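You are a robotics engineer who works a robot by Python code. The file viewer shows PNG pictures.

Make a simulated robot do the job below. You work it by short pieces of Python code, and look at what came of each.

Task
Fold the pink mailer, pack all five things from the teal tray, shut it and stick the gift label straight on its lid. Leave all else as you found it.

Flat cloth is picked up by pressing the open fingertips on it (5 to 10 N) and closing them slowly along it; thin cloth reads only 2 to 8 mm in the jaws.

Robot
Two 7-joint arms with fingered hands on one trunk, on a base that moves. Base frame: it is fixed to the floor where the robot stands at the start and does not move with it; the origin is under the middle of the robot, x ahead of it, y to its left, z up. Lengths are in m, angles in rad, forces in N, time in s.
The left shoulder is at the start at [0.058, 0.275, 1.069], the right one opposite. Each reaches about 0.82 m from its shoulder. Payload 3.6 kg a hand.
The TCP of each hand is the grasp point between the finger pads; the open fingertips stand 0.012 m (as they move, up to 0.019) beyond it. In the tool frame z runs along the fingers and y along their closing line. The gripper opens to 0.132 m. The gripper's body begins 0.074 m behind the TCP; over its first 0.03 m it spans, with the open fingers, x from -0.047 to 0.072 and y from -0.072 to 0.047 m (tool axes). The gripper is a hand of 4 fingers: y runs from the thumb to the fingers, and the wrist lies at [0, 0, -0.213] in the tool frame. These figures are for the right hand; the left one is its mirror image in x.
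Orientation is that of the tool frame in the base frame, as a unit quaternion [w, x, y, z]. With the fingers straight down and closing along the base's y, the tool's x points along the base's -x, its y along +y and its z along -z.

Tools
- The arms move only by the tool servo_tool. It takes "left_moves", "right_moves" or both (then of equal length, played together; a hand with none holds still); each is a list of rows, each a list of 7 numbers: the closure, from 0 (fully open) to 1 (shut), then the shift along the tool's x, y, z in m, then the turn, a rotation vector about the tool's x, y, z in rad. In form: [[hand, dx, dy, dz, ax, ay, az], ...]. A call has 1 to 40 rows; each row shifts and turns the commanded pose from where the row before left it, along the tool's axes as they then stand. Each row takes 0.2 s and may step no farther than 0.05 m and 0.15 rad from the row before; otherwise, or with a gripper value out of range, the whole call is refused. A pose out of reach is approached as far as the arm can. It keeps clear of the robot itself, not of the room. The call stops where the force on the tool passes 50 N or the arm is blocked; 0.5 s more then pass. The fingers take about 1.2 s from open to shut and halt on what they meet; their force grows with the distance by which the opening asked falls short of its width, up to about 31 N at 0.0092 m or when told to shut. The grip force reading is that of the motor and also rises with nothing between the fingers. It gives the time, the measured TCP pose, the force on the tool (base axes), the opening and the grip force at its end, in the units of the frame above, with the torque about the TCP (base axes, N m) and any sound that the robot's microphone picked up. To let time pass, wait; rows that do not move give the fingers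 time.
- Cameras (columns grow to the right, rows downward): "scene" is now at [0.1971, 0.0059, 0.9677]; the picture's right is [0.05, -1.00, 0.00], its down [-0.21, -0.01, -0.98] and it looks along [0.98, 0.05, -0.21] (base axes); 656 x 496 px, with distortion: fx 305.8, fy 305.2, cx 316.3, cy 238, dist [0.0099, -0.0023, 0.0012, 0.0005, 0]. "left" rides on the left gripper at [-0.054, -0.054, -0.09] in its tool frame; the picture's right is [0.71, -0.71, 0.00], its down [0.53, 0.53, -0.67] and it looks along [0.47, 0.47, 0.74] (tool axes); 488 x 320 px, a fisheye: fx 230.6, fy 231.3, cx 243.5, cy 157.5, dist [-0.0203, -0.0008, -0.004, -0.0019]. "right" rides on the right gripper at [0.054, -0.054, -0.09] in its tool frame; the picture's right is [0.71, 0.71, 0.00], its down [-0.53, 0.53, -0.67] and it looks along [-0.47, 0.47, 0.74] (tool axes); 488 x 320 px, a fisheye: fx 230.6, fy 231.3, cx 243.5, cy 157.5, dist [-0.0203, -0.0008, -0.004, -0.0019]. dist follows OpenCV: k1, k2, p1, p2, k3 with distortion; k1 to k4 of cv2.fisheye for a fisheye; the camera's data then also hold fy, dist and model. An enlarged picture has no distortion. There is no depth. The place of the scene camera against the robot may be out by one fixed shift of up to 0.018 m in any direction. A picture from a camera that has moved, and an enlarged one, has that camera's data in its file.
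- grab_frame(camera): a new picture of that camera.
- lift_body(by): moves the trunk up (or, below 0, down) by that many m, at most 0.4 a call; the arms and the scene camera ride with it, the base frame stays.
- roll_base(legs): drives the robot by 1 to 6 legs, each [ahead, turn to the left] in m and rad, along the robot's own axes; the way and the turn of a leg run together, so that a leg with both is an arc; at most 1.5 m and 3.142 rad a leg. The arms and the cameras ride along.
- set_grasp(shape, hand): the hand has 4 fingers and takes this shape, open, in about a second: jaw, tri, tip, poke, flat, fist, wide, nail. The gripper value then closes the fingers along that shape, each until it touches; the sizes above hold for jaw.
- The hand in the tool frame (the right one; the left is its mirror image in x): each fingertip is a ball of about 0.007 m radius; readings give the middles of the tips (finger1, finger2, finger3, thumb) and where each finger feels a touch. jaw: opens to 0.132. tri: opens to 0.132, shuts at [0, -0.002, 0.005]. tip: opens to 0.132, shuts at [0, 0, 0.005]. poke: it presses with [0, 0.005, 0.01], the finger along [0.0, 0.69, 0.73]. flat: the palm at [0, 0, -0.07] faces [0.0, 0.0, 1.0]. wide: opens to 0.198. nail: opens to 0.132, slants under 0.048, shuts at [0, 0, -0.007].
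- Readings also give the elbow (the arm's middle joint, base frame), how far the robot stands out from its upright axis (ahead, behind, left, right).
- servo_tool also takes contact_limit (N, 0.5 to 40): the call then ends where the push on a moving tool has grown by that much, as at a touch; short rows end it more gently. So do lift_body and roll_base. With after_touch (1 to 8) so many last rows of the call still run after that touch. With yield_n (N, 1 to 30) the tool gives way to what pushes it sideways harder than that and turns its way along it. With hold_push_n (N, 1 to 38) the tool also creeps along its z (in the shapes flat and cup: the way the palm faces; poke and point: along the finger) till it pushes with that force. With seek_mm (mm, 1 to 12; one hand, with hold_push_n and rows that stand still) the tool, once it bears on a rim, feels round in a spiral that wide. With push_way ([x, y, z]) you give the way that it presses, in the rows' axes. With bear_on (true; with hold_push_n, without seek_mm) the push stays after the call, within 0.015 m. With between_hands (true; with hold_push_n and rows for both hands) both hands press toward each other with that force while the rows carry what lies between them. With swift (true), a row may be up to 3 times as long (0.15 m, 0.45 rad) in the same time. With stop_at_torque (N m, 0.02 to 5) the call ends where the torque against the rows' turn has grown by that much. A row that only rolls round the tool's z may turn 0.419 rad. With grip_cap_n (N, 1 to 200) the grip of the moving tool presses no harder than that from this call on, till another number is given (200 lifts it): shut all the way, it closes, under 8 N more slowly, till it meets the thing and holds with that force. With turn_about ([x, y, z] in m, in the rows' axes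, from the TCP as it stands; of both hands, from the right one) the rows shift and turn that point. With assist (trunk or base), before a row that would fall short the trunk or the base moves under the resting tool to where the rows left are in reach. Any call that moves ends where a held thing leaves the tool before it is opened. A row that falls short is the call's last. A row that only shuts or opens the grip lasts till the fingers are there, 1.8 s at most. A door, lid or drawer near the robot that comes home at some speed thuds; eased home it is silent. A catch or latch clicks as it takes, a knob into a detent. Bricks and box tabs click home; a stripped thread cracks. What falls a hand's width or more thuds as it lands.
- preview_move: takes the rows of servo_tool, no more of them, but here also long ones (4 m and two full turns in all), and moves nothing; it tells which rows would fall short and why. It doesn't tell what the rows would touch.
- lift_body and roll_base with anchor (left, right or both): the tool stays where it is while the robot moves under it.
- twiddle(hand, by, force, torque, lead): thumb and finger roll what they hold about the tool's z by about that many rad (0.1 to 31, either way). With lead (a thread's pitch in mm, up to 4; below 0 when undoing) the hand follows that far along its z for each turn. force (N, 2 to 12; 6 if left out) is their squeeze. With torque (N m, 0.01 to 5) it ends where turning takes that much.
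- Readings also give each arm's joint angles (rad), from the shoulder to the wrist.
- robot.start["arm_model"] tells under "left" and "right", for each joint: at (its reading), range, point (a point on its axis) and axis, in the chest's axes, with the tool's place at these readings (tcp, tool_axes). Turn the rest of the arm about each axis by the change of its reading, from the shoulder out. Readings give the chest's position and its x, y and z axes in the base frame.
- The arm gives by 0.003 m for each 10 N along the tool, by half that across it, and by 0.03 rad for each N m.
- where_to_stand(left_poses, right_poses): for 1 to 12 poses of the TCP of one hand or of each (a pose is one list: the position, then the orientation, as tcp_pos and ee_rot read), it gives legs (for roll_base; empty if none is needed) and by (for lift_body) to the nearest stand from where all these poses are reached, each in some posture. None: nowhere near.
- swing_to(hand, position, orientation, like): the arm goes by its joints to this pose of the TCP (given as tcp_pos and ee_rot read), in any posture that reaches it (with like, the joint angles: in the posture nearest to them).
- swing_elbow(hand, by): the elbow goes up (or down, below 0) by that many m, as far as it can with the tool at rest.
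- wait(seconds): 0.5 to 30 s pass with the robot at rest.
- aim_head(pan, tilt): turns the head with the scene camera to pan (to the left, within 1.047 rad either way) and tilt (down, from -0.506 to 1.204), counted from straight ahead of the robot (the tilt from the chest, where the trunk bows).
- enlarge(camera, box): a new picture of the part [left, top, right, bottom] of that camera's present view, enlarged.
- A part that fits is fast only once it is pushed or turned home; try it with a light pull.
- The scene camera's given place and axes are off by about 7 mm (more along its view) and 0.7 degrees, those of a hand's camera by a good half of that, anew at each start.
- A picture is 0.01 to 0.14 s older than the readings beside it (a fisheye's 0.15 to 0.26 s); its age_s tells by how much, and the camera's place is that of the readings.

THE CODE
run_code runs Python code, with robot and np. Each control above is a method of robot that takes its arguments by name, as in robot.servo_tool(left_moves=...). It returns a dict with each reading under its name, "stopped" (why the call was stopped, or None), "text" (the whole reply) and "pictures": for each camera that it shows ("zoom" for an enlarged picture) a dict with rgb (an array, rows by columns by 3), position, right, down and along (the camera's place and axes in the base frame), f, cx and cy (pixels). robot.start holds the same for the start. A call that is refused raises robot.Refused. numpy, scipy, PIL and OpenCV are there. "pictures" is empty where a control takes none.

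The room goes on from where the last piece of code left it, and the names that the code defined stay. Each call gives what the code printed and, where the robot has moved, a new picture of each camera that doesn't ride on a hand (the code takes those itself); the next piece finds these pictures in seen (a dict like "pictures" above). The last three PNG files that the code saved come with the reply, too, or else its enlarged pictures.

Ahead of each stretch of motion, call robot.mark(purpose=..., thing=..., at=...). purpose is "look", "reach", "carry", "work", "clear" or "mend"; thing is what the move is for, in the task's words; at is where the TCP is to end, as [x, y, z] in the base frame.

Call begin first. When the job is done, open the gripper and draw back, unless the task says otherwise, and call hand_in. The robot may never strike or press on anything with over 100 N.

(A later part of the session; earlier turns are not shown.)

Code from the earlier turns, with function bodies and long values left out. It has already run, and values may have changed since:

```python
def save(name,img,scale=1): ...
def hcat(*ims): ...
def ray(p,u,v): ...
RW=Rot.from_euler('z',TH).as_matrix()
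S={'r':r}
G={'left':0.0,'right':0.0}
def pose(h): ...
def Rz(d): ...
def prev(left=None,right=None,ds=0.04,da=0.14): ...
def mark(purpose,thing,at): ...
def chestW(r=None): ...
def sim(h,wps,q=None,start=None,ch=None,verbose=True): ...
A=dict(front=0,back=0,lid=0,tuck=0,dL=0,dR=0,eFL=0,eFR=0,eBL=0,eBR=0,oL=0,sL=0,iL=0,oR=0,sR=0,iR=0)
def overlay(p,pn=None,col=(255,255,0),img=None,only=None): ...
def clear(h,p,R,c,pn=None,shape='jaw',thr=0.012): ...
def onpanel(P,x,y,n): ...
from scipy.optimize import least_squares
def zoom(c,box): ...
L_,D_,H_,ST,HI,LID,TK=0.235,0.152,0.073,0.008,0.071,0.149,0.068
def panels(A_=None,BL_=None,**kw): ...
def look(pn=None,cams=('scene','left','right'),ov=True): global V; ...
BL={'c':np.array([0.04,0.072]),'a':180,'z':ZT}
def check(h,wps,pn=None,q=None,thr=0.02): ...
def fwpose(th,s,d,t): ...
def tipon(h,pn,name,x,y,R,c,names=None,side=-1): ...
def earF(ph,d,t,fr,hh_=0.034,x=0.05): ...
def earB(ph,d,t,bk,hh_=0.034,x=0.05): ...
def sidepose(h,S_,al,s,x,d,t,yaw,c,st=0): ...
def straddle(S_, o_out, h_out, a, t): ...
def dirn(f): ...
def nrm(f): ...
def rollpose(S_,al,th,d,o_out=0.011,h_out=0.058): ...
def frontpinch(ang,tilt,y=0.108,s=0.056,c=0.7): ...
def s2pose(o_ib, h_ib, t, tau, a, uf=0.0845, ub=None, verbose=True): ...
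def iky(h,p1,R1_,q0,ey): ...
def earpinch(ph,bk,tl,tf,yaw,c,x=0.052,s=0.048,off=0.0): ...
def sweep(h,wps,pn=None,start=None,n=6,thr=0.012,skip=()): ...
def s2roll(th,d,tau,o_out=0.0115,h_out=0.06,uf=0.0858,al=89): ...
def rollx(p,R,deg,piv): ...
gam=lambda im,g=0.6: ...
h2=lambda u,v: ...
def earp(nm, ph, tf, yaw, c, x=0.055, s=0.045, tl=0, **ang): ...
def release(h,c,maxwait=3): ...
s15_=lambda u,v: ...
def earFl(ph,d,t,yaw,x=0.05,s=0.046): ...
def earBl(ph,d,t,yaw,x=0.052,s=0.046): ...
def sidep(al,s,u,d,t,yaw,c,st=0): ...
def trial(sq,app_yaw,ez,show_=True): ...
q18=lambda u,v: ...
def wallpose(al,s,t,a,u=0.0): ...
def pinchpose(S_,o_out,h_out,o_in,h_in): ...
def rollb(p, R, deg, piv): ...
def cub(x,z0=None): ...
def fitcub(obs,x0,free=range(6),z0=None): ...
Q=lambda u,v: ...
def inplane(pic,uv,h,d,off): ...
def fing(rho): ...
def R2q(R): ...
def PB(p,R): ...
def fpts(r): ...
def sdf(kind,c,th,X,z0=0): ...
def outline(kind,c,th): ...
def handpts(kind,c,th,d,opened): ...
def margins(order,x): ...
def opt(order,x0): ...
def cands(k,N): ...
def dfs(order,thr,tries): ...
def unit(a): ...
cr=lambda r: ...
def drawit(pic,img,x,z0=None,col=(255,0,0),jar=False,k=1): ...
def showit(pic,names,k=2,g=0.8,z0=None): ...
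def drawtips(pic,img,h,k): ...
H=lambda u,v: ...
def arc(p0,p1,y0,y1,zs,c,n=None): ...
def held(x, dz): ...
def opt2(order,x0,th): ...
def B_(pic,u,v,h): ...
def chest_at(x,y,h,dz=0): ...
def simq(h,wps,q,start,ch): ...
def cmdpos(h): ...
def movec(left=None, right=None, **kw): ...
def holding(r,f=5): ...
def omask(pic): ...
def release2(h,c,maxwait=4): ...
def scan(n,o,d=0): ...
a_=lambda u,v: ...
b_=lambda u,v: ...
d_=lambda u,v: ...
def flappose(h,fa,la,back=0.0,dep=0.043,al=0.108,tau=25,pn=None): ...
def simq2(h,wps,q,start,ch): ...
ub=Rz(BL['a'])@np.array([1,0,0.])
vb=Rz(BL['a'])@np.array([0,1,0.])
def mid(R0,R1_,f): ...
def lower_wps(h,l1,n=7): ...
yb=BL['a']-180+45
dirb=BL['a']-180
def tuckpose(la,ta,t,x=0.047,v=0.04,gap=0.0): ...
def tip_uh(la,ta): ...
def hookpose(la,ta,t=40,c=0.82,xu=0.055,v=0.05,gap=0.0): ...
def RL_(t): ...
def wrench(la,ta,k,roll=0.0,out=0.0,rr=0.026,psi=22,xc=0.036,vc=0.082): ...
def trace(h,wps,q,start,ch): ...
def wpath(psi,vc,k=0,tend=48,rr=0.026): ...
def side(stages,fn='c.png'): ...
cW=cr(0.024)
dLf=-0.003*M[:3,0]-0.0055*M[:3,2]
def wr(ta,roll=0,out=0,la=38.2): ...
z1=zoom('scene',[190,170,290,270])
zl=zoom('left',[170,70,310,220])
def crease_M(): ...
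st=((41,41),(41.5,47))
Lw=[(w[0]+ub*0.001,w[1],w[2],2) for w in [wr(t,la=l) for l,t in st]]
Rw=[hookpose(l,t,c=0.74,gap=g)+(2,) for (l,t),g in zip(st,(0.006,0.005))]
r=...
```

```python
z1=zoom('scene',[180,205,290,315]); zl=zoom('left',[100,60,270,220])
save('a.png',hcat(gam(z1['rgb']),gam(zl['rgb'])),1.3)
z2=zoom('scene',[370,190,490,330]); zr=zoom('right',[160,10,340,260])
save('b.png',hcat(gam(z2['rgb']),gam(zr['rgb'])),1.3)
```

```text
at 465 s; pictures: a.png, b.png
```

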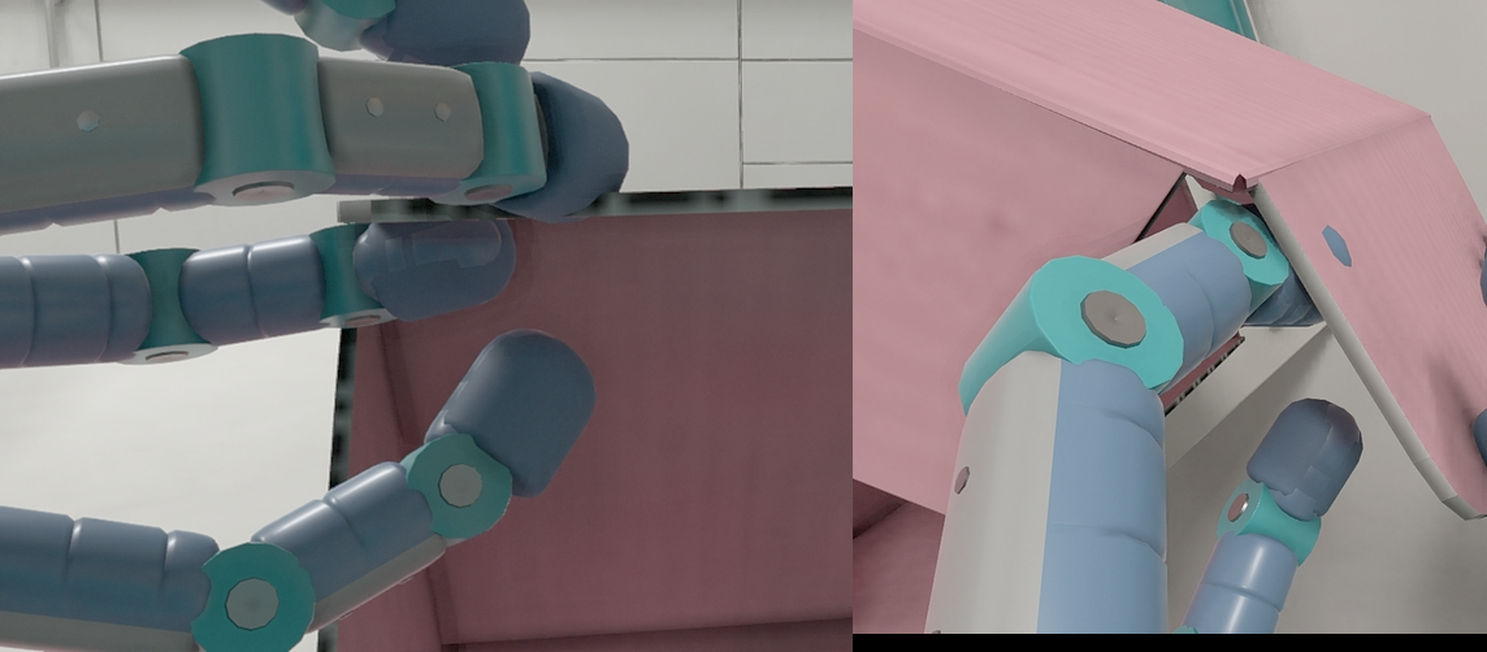

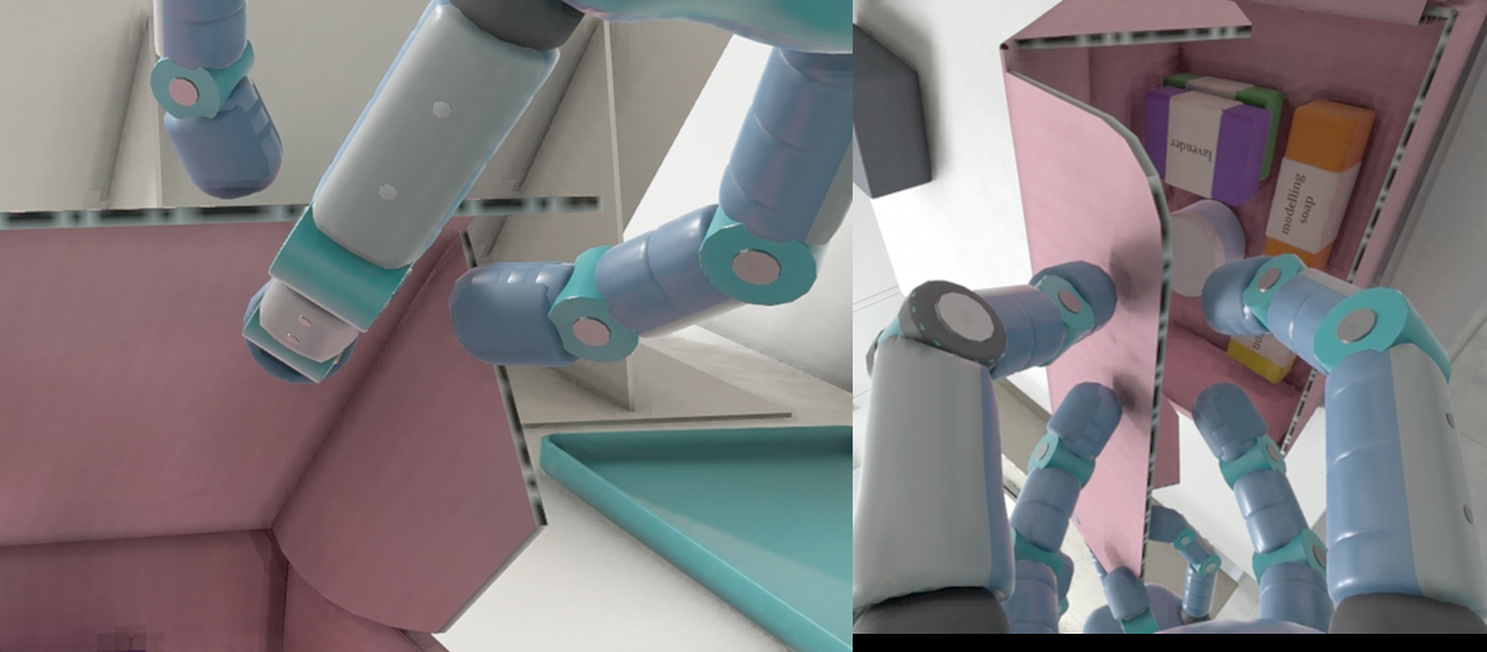

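```python
def Mc(la,ta):
    r=S['r']; p,R=pose('left'); F=np.array(r['left_ft_force'])@RW; Tq=np.array(r['left_torque'])@RW
    c=panels(lid=la,tuck=ta)['tuck'][0][:3,3]+dLf
    return round(float((Tq+np.cross(p-c,F))@vb),3)
print('before',Mc(41.5,41))
st=((41.7,53),(42,59))
Lw=[(w[0]+ub*0.0015,w[1],w[2],2) for w in [wr(t,la=l) for l,t in st]]
Rw=[hookpose(l,t-2,c=0.74,gap=g)+(2,) for (l,t),g in zip(st,(0.004,0.004))]
r=prev(left=Lw,right=Rw)
if 'every row is in reach' in r['text']:
    mark('work','tuck flap of the mailer lid',Lw[-1][0])
    r=movec(left=Lw,right=Rw,contact_limit=3)
    A['lid']=42;A['tuck']=54
    look(panels())
    print({k:v for k,v in r.items() if 'torque' in k or 'sound' in k},Mc(42,54))
    print(np.round(r['left_fingertips'],4))
```

```text
before -0.225
4 rows: every row is in reach
left fingertips at the last pose, as now bent (base frame): [[1.144, 0.269, 1.004], [1.164, 0.29, 0.986], [1.177, 0.303, 1.015], [1.158, 0.281, 1.032]]
right fingertips at the last pose, as now bent (base frame): [[1.124, 0.441, 0.998], [1.142, 0.412, 0.999], [1.12, 0.398, 1.021], [1.102, 0.427, 1.02]]
t 466.6 stopped: None
left p [0.0704 0.0562 1.0116] z [ 0.42 -0.91  0.04] y [-0.19 -0.13 -0.97] F [ 0.1  0.9 -1.1] gap 0.0348 gf 0.1 elb [-0.17  0.49  1.02] q [ 0.87  0.79 -1.1   1.94 -2.52 -0.07  0.7 ]
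right p [ 0.0537 -0.0865  1.0128] z [ 0.64  0.1  -0.77] y [-0.64  0.62 -0.45] F [-0.2 -0.3  0. ] gap 0.0337 gf 0.1 elb [-0.01 -0.38  1.15] q [ 1.3   0.89 -1.07  2.44 -2.26  1.78  2.44]
  > left_touch: [[-0.0231, -0.0043, 0.0059], -, [0.024, 0.0042, 0.0053], -]
  > left joints allow a turn about the tool's z of: [4.014, -2.967]
  > right joints allow a turn about the tool's z of: [0.698, -6.283]
  > stops so far: 1
{'left_torque': [0.23, -0.21, -0.04], 'right_torque': [0.01, 0.01, 0.01]} -0.253
[[-0.0238 -0.0002  0.0053]
 [ 0.0004  0.0238  0.0057]
 [ 0.0241 -0.0002  0.0058]
 [ 0.0008 -0.0229  0.0046]]
at 467 s; pictures: scene, a.png, b.png
```

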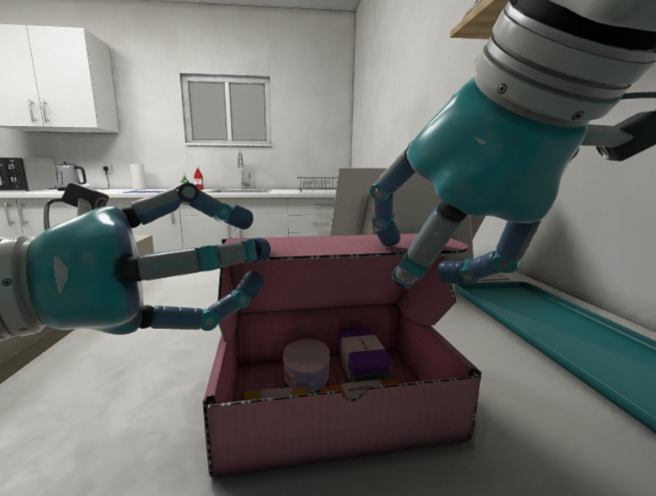

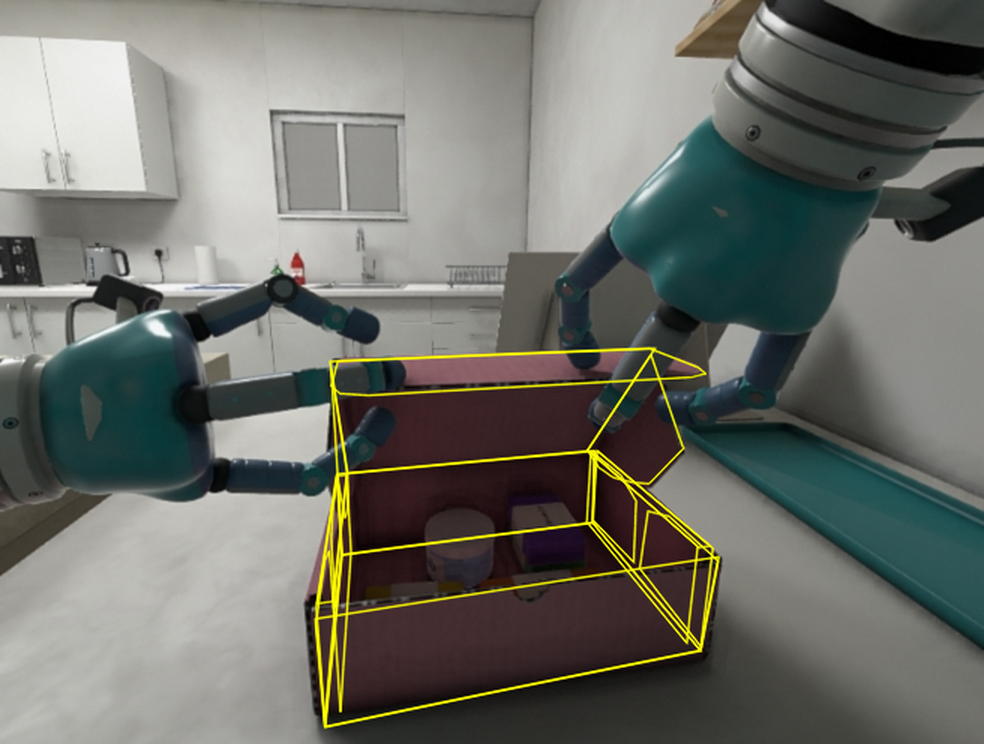

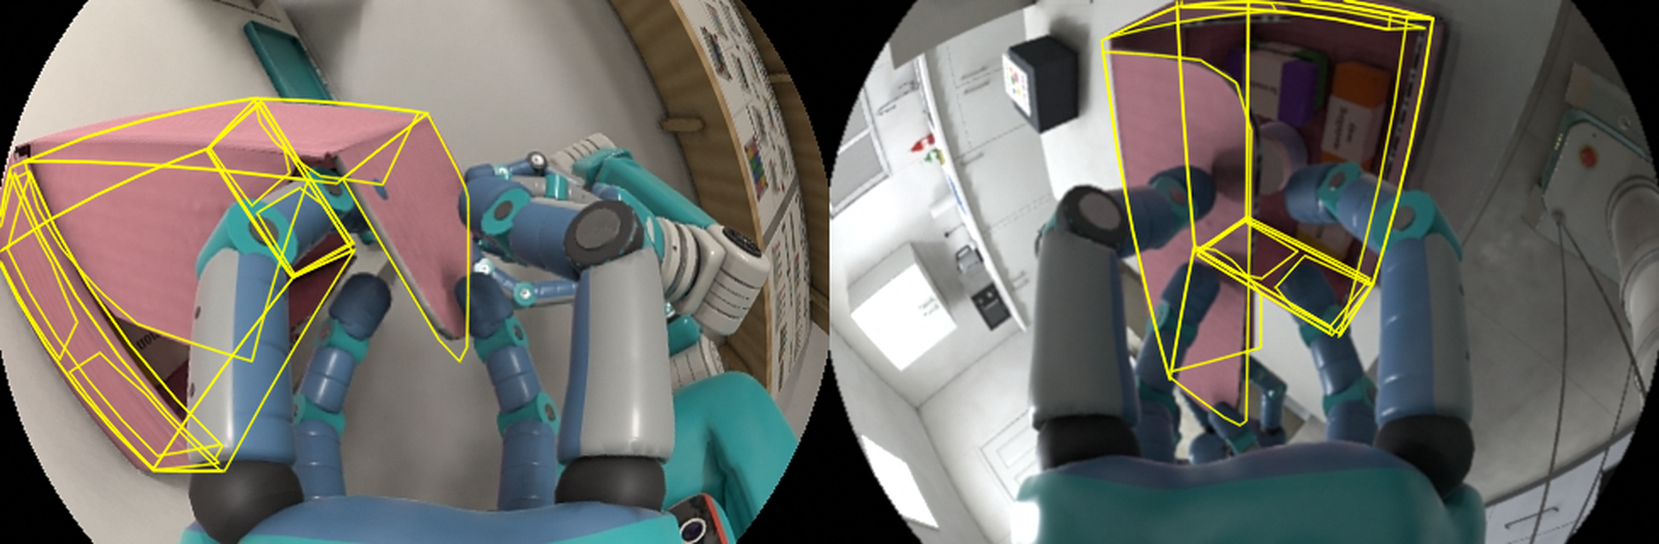

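```python
zl=zoom('left',[130,70,250,170]); z1=zoom('scene',[190,215,280,310])
save('a.png',hcat(gam(zl['rgb']),gam(z1['rgb'])),1.4)
qr=np.array(S['r']['right_joint angles']); ch=chestW()
HK=[hookpose(la,ta,c=0.74) for la,ta in((43,66),(44,77),(47,91),(53,99),(59,104),(64,107))]
sim('right',HK)
ql=np.array(S['r']['left_joint angles'])
q=sim('left',[wr(t,la=42) for t in(70,80,90,100,110)])
for t in(59,65,70,80,90,100): print(t,clear('left',*wr(t,la=42),panels(lid=42,tuck=t-6)))
```

```text
right elbow [-0.01 -0.39  1.14] wrist [-0.08 -0.11  1.16] min elbow y -0.39 err 0.000 [ 1.26  0.88 -1.12  2.44 -2.32  1.77  2.45]
right elbow [-0.01 -0.39  1.13] wrist [-0.08 -0.11  1.15] min elbow y -0.39 err 0.000 [ 1.24  0.87 -1.14  2.44 -2.36  1.76  2.46]
right elbow [-0.02 -0.39  1.12] wrist [-0.08 -0.11  1.13] min elbow y -0.39 err 0.000 [ 1.2   0.87 -1.19  2.42 -2.43  1.73  2.46]
right elbow [-0.02 -0.39  1.1 ] wrist [-0.08 -0.11  1.11] min elbow y -0.39 err 0.000 [ 1.16  0.85 -1.24  2.41 -2.51  1.71  2.47]
right elbow [-0.02 -0.39  1.09] wrist [-0.08 -0.11  1.09] min elbow y -0.39 err 0.000 [ 1.13  0.84 -1.28  2.4  -2.57  1.69  2.47]
right elbow [-0.03 -0.39  1.08] wrist [-0.08 -0.11  1.07] min elbow y -0.39 err 0.000 [ 1.1   0.84 -1.3   2.38 -2.61  1.67  2.47]
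left elbow [-0.18  0.49  1.01] wrist [-0.01  0.25  0.98] min elbow y 0.49 err 0.000 [ 0.83  0.76 -1.1   1.88 -2.63 -0.16  0.59]
left elbow [-0.18  0.48  1.  ] wrist [-0.01  0.25  0.97] min elbow y 0.48 err 0.000 [ 0.81  0.73 -1.1   1.81 -2.72 -0.25  0.49]
left elbow [-0.18  0.48  0.99] wrist [0.   0.25 0.95] min elbow y 0.48 err 0.000 [ 0.79  0.7  -1.1   1.74 -2.81 -0.34  0.38]
left elbow [-0.18  0.47  0.99] wrist [0.01 0.25 0.94] min elbow y 0.47 err 0.000 [ 0.79  0.67 -1.1   1.66 -2.86 -0.44  0.26]
left elbow [-0.17  0.46  0.99] wrist [0.03 0.26 0.93] min elbow y 0.46 err 0.000 [ 0.82  0.65 -1.13  1.58 -2.86 -0.55  0.11]
59 ['lid+/f1 3', 'tuck-/f3tip -5', 'dR+/f1 -4']
65 ['lid+/f1 3', 'tuck-/f3tip -6', 'dR+/f1 -5']
70 ['lid+/f1 2', 'tuck-/f3tip -7', 'dR+/f1 -6']
80 ['lid+/f1 1', 'tuck-/f3tip -8', 'dR-/f2 -7']
90 ['lid+/f1 -0', 'tuck+/f3tip -8', 'dR-/f2 -8']
100 ['lid+/f1 -2', 'tuck+/f3 -9', 'dR-/f2 -8']
at 467 s; pictures: a.png
```

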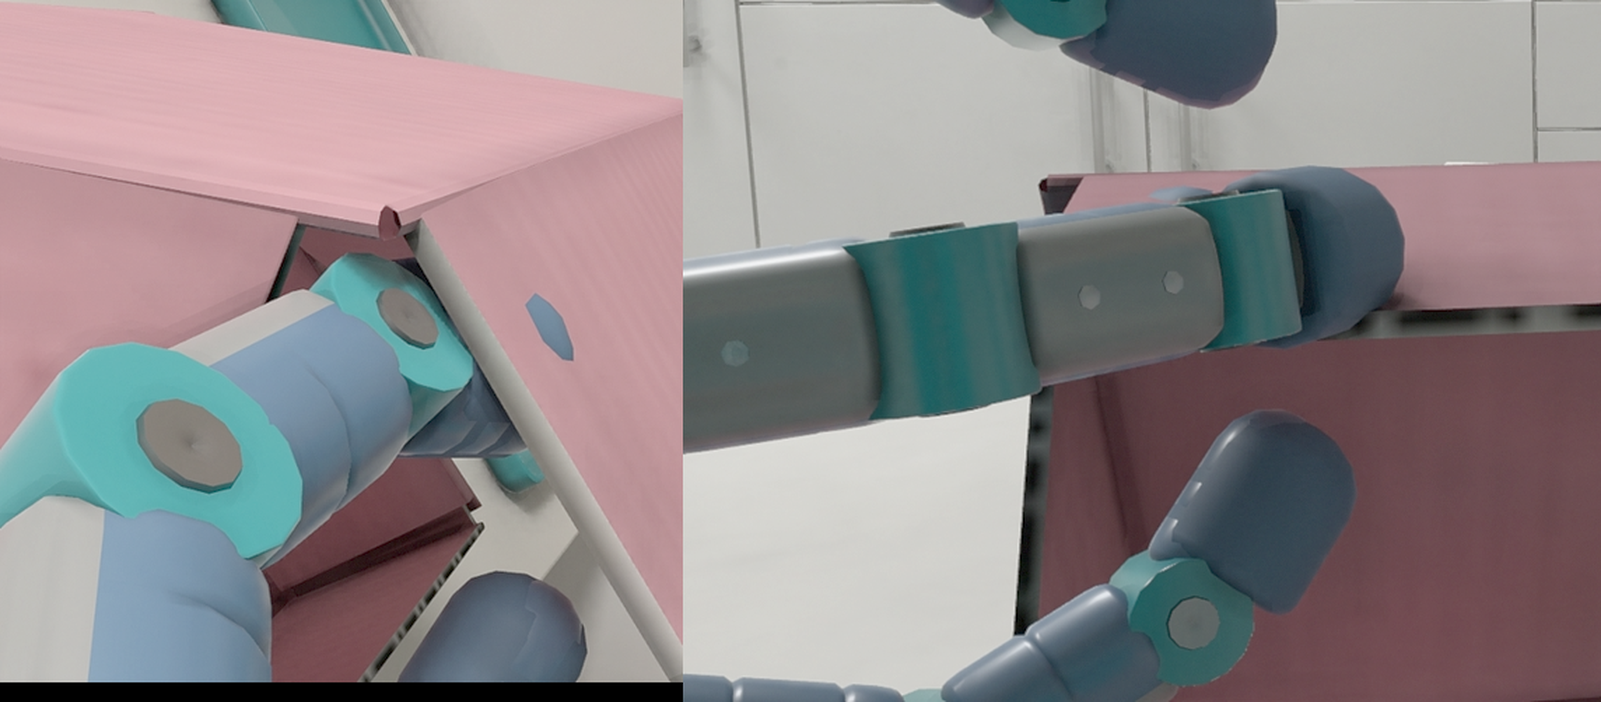

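```python
Lw=[(w[0]+ub*0.002,w[1],w[2],2) for w in [wr(63,la=42.1),wr(67,la=42.2)]]
Rw=[hookpose(42.1,58,c=0.74,xu=0.057,v=0.043,gap=0.003)+(2,),hookpose(42.2,62,c=0.74,xu=0.058,v=0.038,gap=0.0)+(2,)]
r=prev(left=Lw,right=Rw)
if 'every row is in reach' in r['text']:
    mark('work','tuck flap of the mailer lid',Lw[-1][0])
    r=movec(left=Lw,right=Rw,contact_limit=3)
    A['lid']=42.2;A['tuck']=61
    look(panels())
    print({k:v for k,v in r.items() if 'torque' in k or 'sound' in k},Mc(42.2,61))
    print(np.round(r['left_fingertips'],4))
```

```text
4 rows: every row is in reach
left fingertips at the last pose, as now bent (base frame): [[1.144, 0.268, 1.001], [1.161, 0.289, 0.98], [1.177, 0.304, 1.006], [1.16, 0.283, 1.026]]
right fingertips at the last pose, as now bent (base frame): [[1.132, 0.431, 0.991], [1.15, 0.402, 0.991], [1.128, 0.388, 1.013], [1.11, 0.417, 1.012]]
t 467.9 stopped: None
left p [0.0715 0.0565 1.0045] z [ 0.42 -0.9   0.08] y [-0.07 -0.11 -0.99] F [-0.5  0.1 -2.8] gap 0.035 gf 0.1 elb [-0.17  0.49  1.01] q [ 0.84  0.78 -1.11  1.92 -2.44 -0.12  0.47]
right p [ 0.0506 -0.0738  1.0038] z [ 0.64  0.09 -0.77] y [-0.63  0.63 -0.45] F [-0.2  0.3  1.6] gap 0.0339 gf 0.0 elb [-0.01 -0.37  1.14] q [ 1.31  0.84 -1.12  2.42 -2.29  1.8   2.49]
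  > left_touch: [[-0.0221, -0.0034, 0.0064], -, [0.0223, 0.0041, 0.0046], -]
  > right_touch: [-, -, [-0.0231, 0.0033, 0.0132], -]
  > left joints allow a turn about the tool's z of: [3.84, -3.142]
  > right joints allow a turn about the tool's z of: [0.698, -6.283]
  > stops so far: 1
{'left_torque': [0.19, -0.27, 0.08], 'right_torque': [0.01, 0.02, -0.02]} -0.222
[[-0.0225  0.0001  0.0051]
 [ 0.0004  0.0238  0.0057]
 [ 0.0228  0.0002  0.0047]
 [ 0.0008 -0.0229  0.0046]]
at 468 s; pictures: scene, a.png, b.png
```

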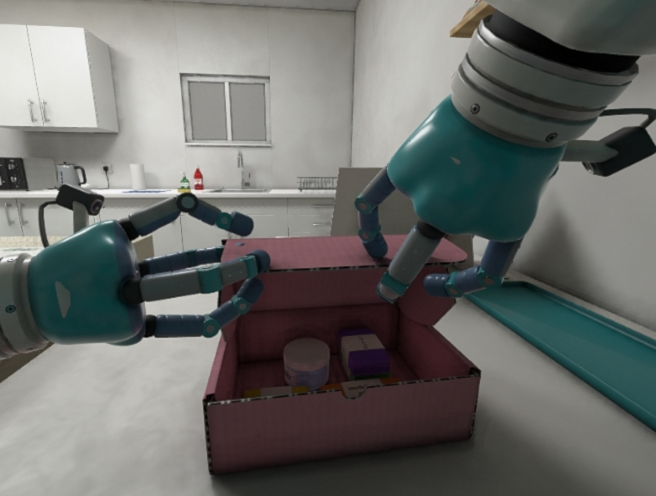

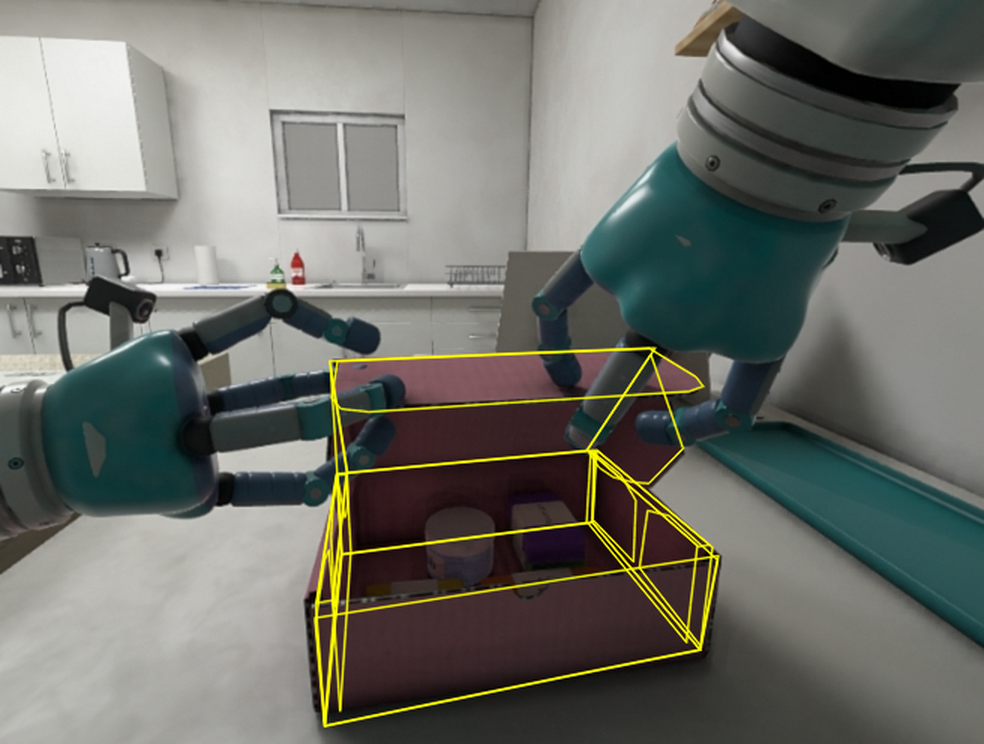

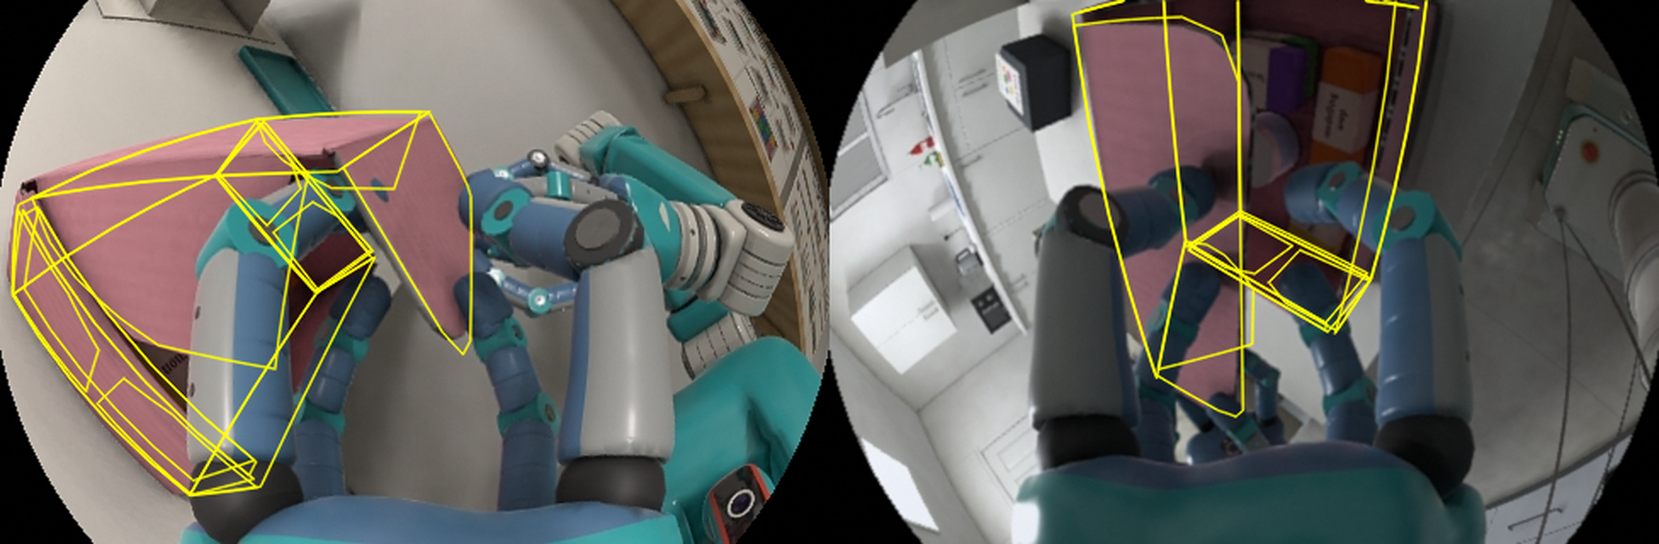

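```python
za=zoom('scene',[190,220,340,335]); zb=zoom('scene',[360,215,510,330]); zc=zoom('scene',[190,375,340,490]); zd=zoom('scene',[360,350,510,465])
save('a.png',np.vstack([hcat(gam(overlay(za,panels())),gam(overlay(zb,panels()))),hcat(gam(overlay(zc,panels())),gam(overlay(zd,panels())))]),1.2); print(za['rgb'].shape)
save('b.png',np.vstack([hcat(gam(za['rgb']),gam(zb['rgb'])),hcat(gam(zc['rgb']),gam(zd['rgb']))]),1)
zl=zoom('left',[130,70,290,220]); save('c.png',gam(zl['rgb']),2); print(zl['rgb'].shape)
```

```text
(502, 656, 3)
(488, 488, 3)
at 468 s; pictures: a.png, b.png, c.png
```

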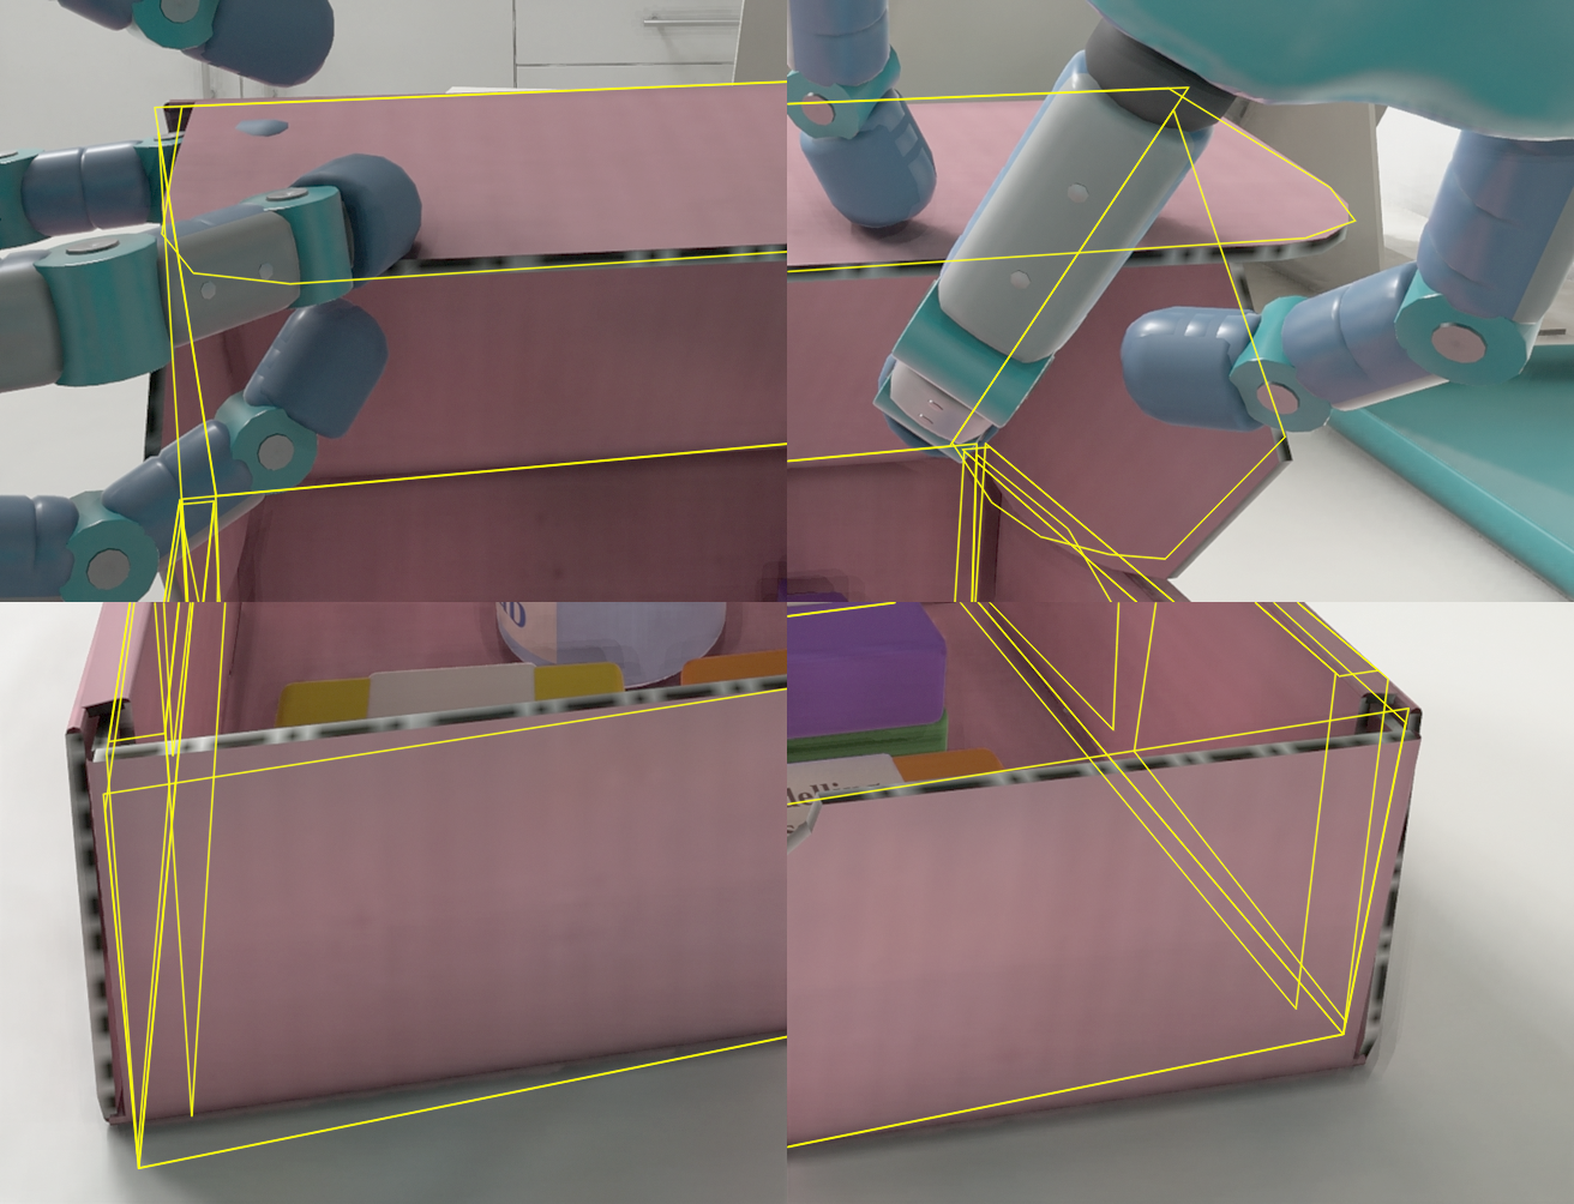

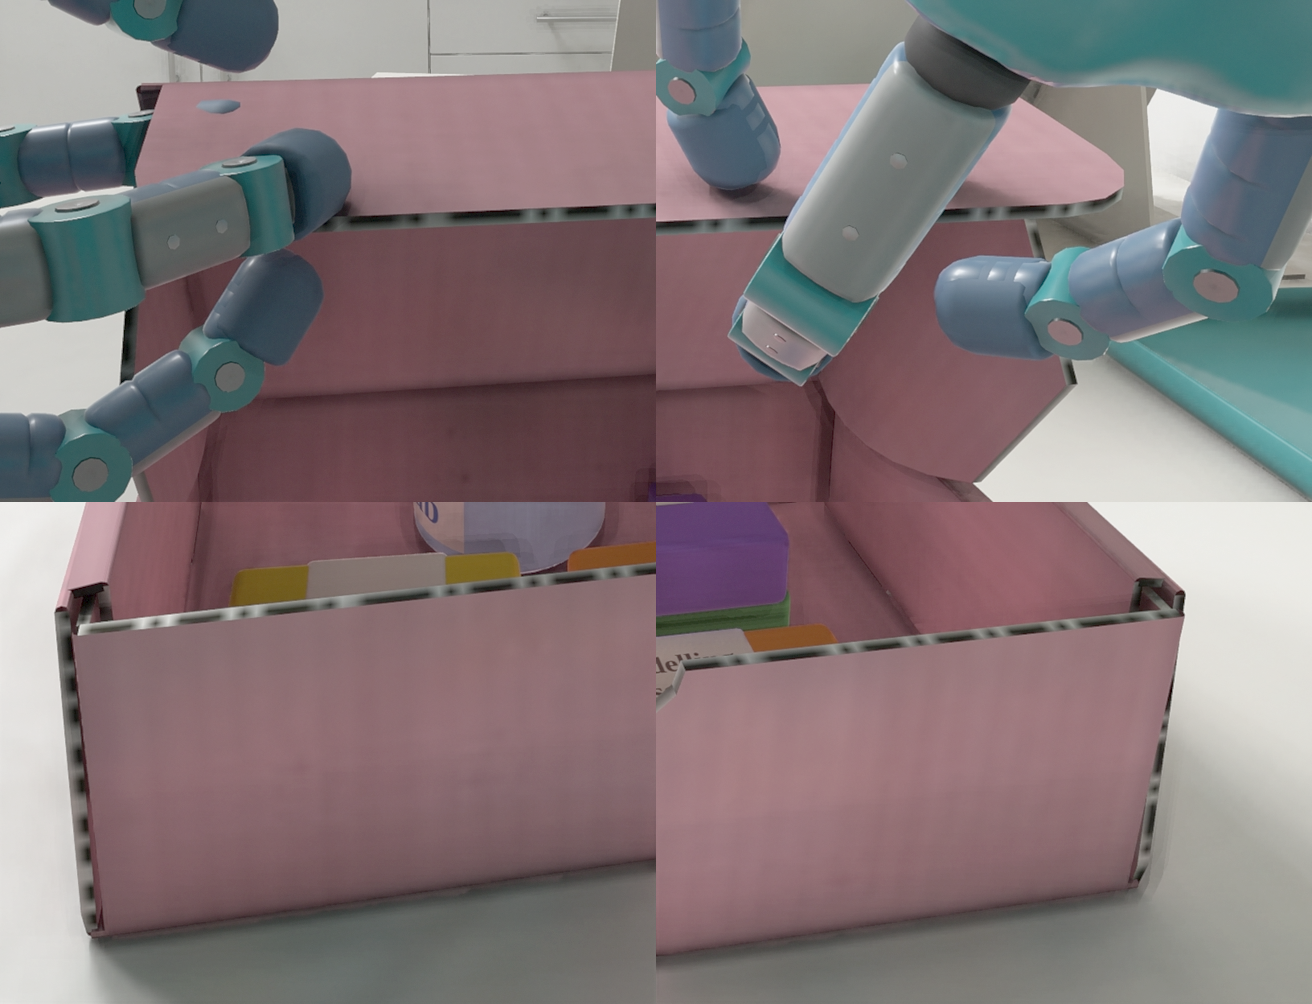

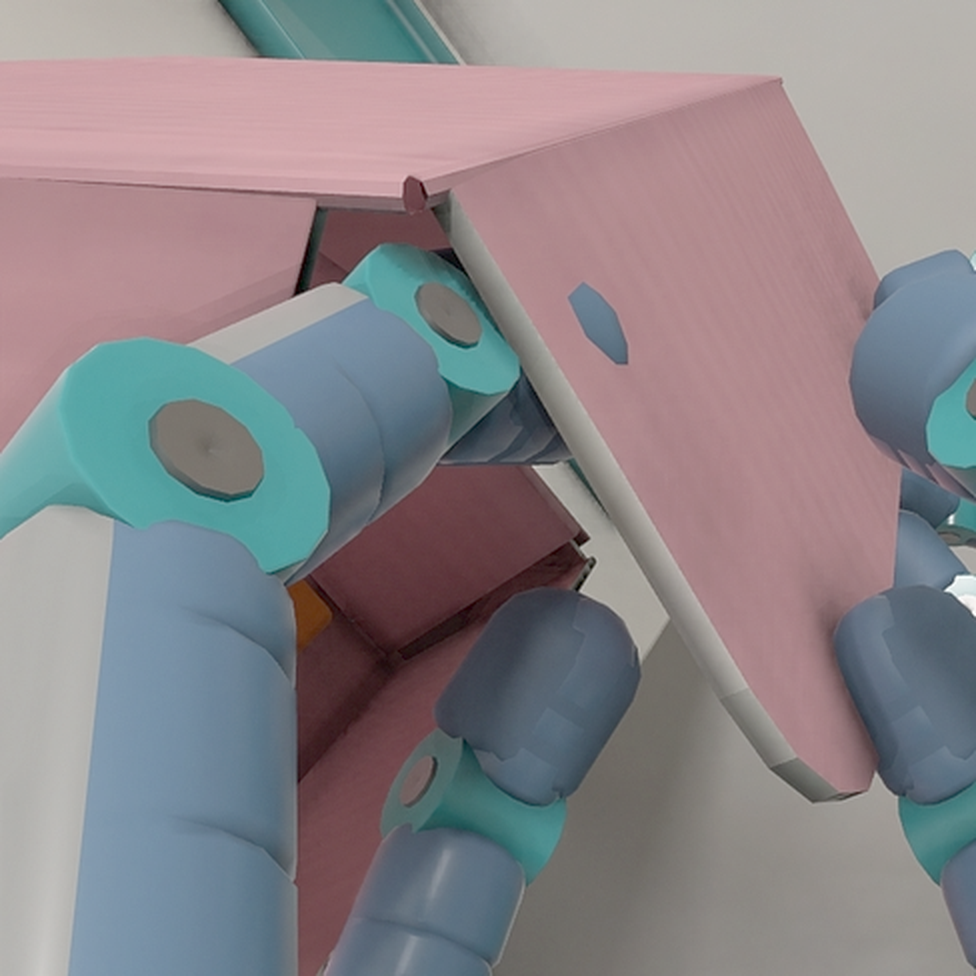

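```python
def fit3(obs,free,apply=True,edges=()):
    # obs: (cam,panel,(x,y,n),(u,v)); edges: (cam,panel,(x,y,n),(x,y,n),(u,v))
    global BL
    def st(x):
        b=dict(BL); b['c']=BL['c'].copy(); a=dict(A)
        for k,v in zip(free,x):
            if k=='cx': b['c'][0]=v/1000
            elif k=='cy': b['c'][1]=v/1000
            elif k=='cz': b['z']=v/1000
            elif k=='a': b['a']=v
            else: a[k]=v
        return a,b
    x0=np.array([BL['c'][0]*1000 if k=='cx' else BL['c'][1]*1000 if k=='cy' else BL['z']*1000 if k=='cz' else BL['a'] if k=='a' else A[k] for k in free],float)
    def f(x):
        a,b=st(x); pn=panels(a,b); o=[]
        for p,k,xy,uv in obs:
            X=onpanel(pn[k],*xy); c,w=ray(p,*uv); d=X-c; o.append((d-w*(d@w))*1000)
        for p,k,x1,x2,uv in edges:
            X1,X2=onpanel(pn[k],*x1),onpanel(pn[k],*x2); c,w=ray(p,*uv); n=np.cross(w,X2-X1); o.append(np.array([(X1-c)@n/np.linalg.norm(n)*1000,0,0]))
        return np.r_[np.concatenate(o),(x-x0)*0.02]
    so=least_squares(f,x0,loss='soft_l1',f_scale=1.5); n=len(obs)+len(edges)
    print({k:round(float(v),1) for k,v in zip(free,so.x)},'res mm',np.linalg.norm(so.fun[:3*n].reshape(-1,3),axis=1).round(1))
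    if apply:
        a,b=st(so.x); A.update(a); BL=b
    return so
for k in('front','lid','tuck'): print(k,np.sign(panels()[k][0][:3,1]@vb))
print(D_,L_,H_,LID,TK); print(ub,vb,dirb,yb)
sf=np.sign(panels()['front'][0][:3,1]@vb); sl=np.sign(panels()['lid'][0][:3,1]@vb)
obs=[(zc,'front',(H_,-sf*L_/2,-0.003),(78,133)),(zd,'front',(H_,sf*L_/2,-0.003),(525,115)),(zc,'front',(0,-sf*L_/2,-0.003),(100,431)),(zd,'front',(0,sf*L_/2,-0.003),(477,384)),
 (za,'lid',(LID,-sl*0.1095,-0.002),(141,88)),(zl,'lid',(LID,-sl*0.1095,-0.002),(207,94)),(zl,'lid',(LID,sl*0.1095,-0.003),(390,39.5)),
 (zb,'tuck',(TK,sl*0.087,-0.003),(428,202)),(zl,'tuck',(0.05,-sl*0.105,-0.003),(374,344))]
edges=[(za,'tuck',(TK,-.08,-0.003),(TK,.08,-0.003),(400,215)),(za,'tuck',(TK,-.08,-0.003),(TK,.08,-0.003),(640,205))]
fit3(obs,['cx','cy','a','lid','tuck','cz'],False,edges)
fit3(obs,['cx','cy','a','lid','tuck'],False,edges)
```

```text
front 1.0
lid -1.0
tuck -1.0
0.152 0.235 0.073 0.149 0.068
[-0.9894 -0.1454  0.    ] [ 0.1454 -0.9894  0.    ] 8.360041692163662 53.36004169216366
{'cx': 132.1, 'cy': -26.3, 'a': 184.5, 'lid': 44.1, 'tuck': 58.7, 'cz': 824.1} res mm [1.5 1.5 0.8 1.1 0.7 2.6 1.8 2.5 4.  0.1 0.1]
{'cx': 132.6, 'cy': -26.4, 'a': 184.5, 'lid': 43.7, 'tuck': 58.9} res mm [0.9 1.  1.3 1.6 0.5 3.8 3.1 1.9 2.9 0.2 0.2]
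at 468 s; pictures: none, as the robot has not moved
```

```python
fit3(obs,['cx','cy','a','lid','tuck'],True,edges)
def setdirs():
    global ub,vb,dirb,yb
    ub=Rz(BL['a'])[:,0]; vb=Rz(BL['a'])[:,1]; dirb=BL['a']-180; yb=dirb+45
setdirs()
def tipsW(h):
    p,R=pose(h); return np.array(S['r'][h+'_fingertips'])@R.T+p
def inpanel(k,X,pn=None):
    M=(pn or panels())[k][0]; Y=(np.atleast_2d(X)-M[:3,3])@M[:3,:3]; Y[:,1]*=np.sign(M[:3,1]@vb); return Y
for h in('left','right'): print(h,(inpanel('tuck',tipsW(h))*1000).round(1))
print(clear('left',*pose('left'),G['left']))
print(pose('right')[0],hookpose(A['lid'],A['tuck'],c=0.74,xu=0.056,v=0.036)[0], cmdpos('right'),cmdpos('left'),pose('left')[0])
M=panels()['tuck'][0]; print('left axes in tuck frame',(M[:3,:3].T@pose('left')[1]).round(2))
```

```text
{'cx': 132.6, 'cy': -26.4, 'a': 184.5, 'lid': 43.7, 'tuck': 58.9} res mm [0.9 1.  1.3 1.6 0.5 3.8 3.1 1.9 2.9 0.2 0.2]
left [[ 17.7 -90.4   5. ]
 [ 43.7 -79.4  22.2]
 [ 59.  -75.3  -6.2]
 [ 33.8 -85.4 -23.1]]
right [[ 81.3  58.7   8.8]
 [ 83.2  23.4   7.9]
 [ 54.4  22.8 -10.6]
 [ 52.5  57.   -8. ]]
['lid+/f1 7', 'tuck-/f3tip -3', 'dR+/f1 3']
[ 0.0506 -0.0738  1.0038] [ 0.0477 -0.0692  1.0036] [ 0.0491 -0.0747  1.0043] [0.0707 0.0563 1.0046] [0.0715 0.0565 1.0045]
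left axes in tuck frame [[ 0.91  0.23 -0.36]
 [-0.34 -0.11 -0.93]
 [-0.25  0.97 -0.02]]
at 468 s; pictures: scene
```

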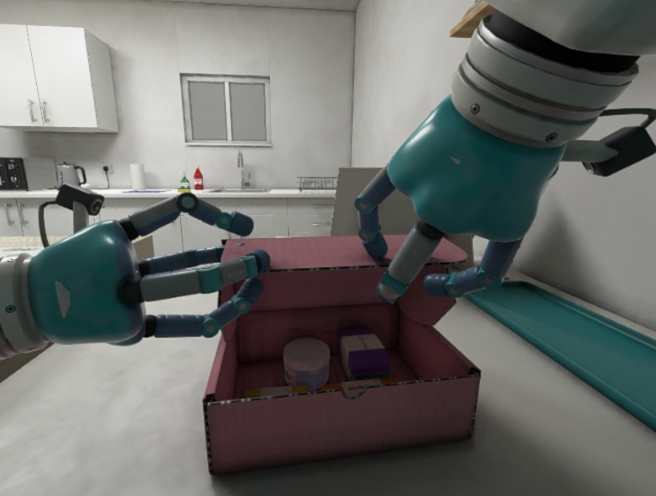

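```python
dLf=np.zeros(3)
def hk(la,ta,xu=0.0545,v=0.040,gap=0.0): return hookpose(la,ta,c=0.74,xu=xu,v=v,gap=gap)
print('model vs now',((hk(43.7,59,0.0535)[0]-pose('right')[0])@panels()['tuck'][0][:3,:3]*1000).round(1))
for psi,xc,roll in((17,0.041,5),(22,0.043,5),(25,0.044,4)):
    w=wrench(43.7,68,0,roll,0.002,rr=0.024,psi=psi,xc=xc,vc=0.083); pn=panels(lid=43.7,tuck=68)
    print(psi,xc,clear('left',*w,pn),(w[0]-pose('left')[0]).round(4))
wl=wrench(43.7,68,0,5,0.002,rr=0.024,psi=21,xc=0.043,vc=0.083); p0,R0=pose('left')
Lw=[(p0+(wl[0]-p0)*0.3,mid(R0,wl[1],0.3),cW,2),wl+(3,)]
Rw=[hk(43.7,65,0.053)+(2,),hk(43.7,70,0.0525)+(3,)]
r=prev(left=Lw,right=Rw)
if 'every row is in reach' in r['text']:
    mark('work','tuck flap of the mailer lid',Rw[-1][0])
    r=movec(left=Lw,right=Rw,contact_limit=9)
    A['tuck']=68
    look(panels())
    for h in('left','right'): print(h,(inpanel('tuck',tipsW(h))*1000).round(1))
```

```text
model vs now [-0.1  0.8 -0.3]
17 0.041 ['tuck+/f1tip 1', 'dR+/f1 -1'] [-0.002   0.0021 -0.0062]
22 0.043 ['tuck+/f1tip 1', 'dR-/f1 2'] [-0.0044  0.0017 -0.007 ]
25 0.044 ['tuck+/f1tip 1', 'dR-/f1 4'] [-0.0056  0.0014 -0.0074]
5 rows: every row is in reach
left fingertips at the last pose, as now bent (base frame): [[1.149, 0.27, 0.995], [1.165, 0.291, 0.975], [1.181, 0.303, 1.002], [1.164, 0.282, 1.021]]
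right fingertips at the last pose, as now bent (base frame): [[1.131, 0.43, 0.979], [1.148, 0.4, 0.98], [1.125, 0.388, 1.002], [1.108, 0.417, 1.001]]
t 469.4 stopped: None
left p [0.066  0.0579 0.9973] z [ 0.42 -0.9   0.11] y [-0.09 -0.16 -0.98] F [ 1.3 -1.8 -2.3] gap 0.0345 gf 0.0 elb [-0.18  0.49  1.01] q [ 0.82  0.77 -1.12  1.9  -2.44 -0.18  0.47]
right p [ 0.0511 -0.0723  0.997 ] z [ 0.64  0.05 -0.77] y [-0.6   0.66 -0.45] F [-3.8 -0.6  5.7] gap 0.0338 gf 0.2 elb [-0.   -0.36  1.14] q [ 1.31  0.8  -1.14  2.4  -2.31  1.84  2.54]
  > left_touch: [[-0.0223, -0.0036, 0.0069], -, -, -]
  > right_touch: [-, -, [-0.0207, 0.0042, 0.0123], -]
  > left joints allow a turn about the tool's z of: [3.84, -2.967]
  > right joints allow a turn about the tool's z of: [0.524, -6.283]
  > stops so far: 1
left [[ 25.  -90.6   8. ]
 [ 54.4 -80.3  19.7]
 [ 65.6 -76.1 -11.4]
 [ 36.6 -88.1 -22.8]]
right [[ 84.   56.8   2.2]
 [ 84.1  21.5   1.7]
 [ 54.1  24.3 -11.1]
 [ 52.9  56.4  -9.8]]
at 469 s; pictures: scene, a.png, b.png
```

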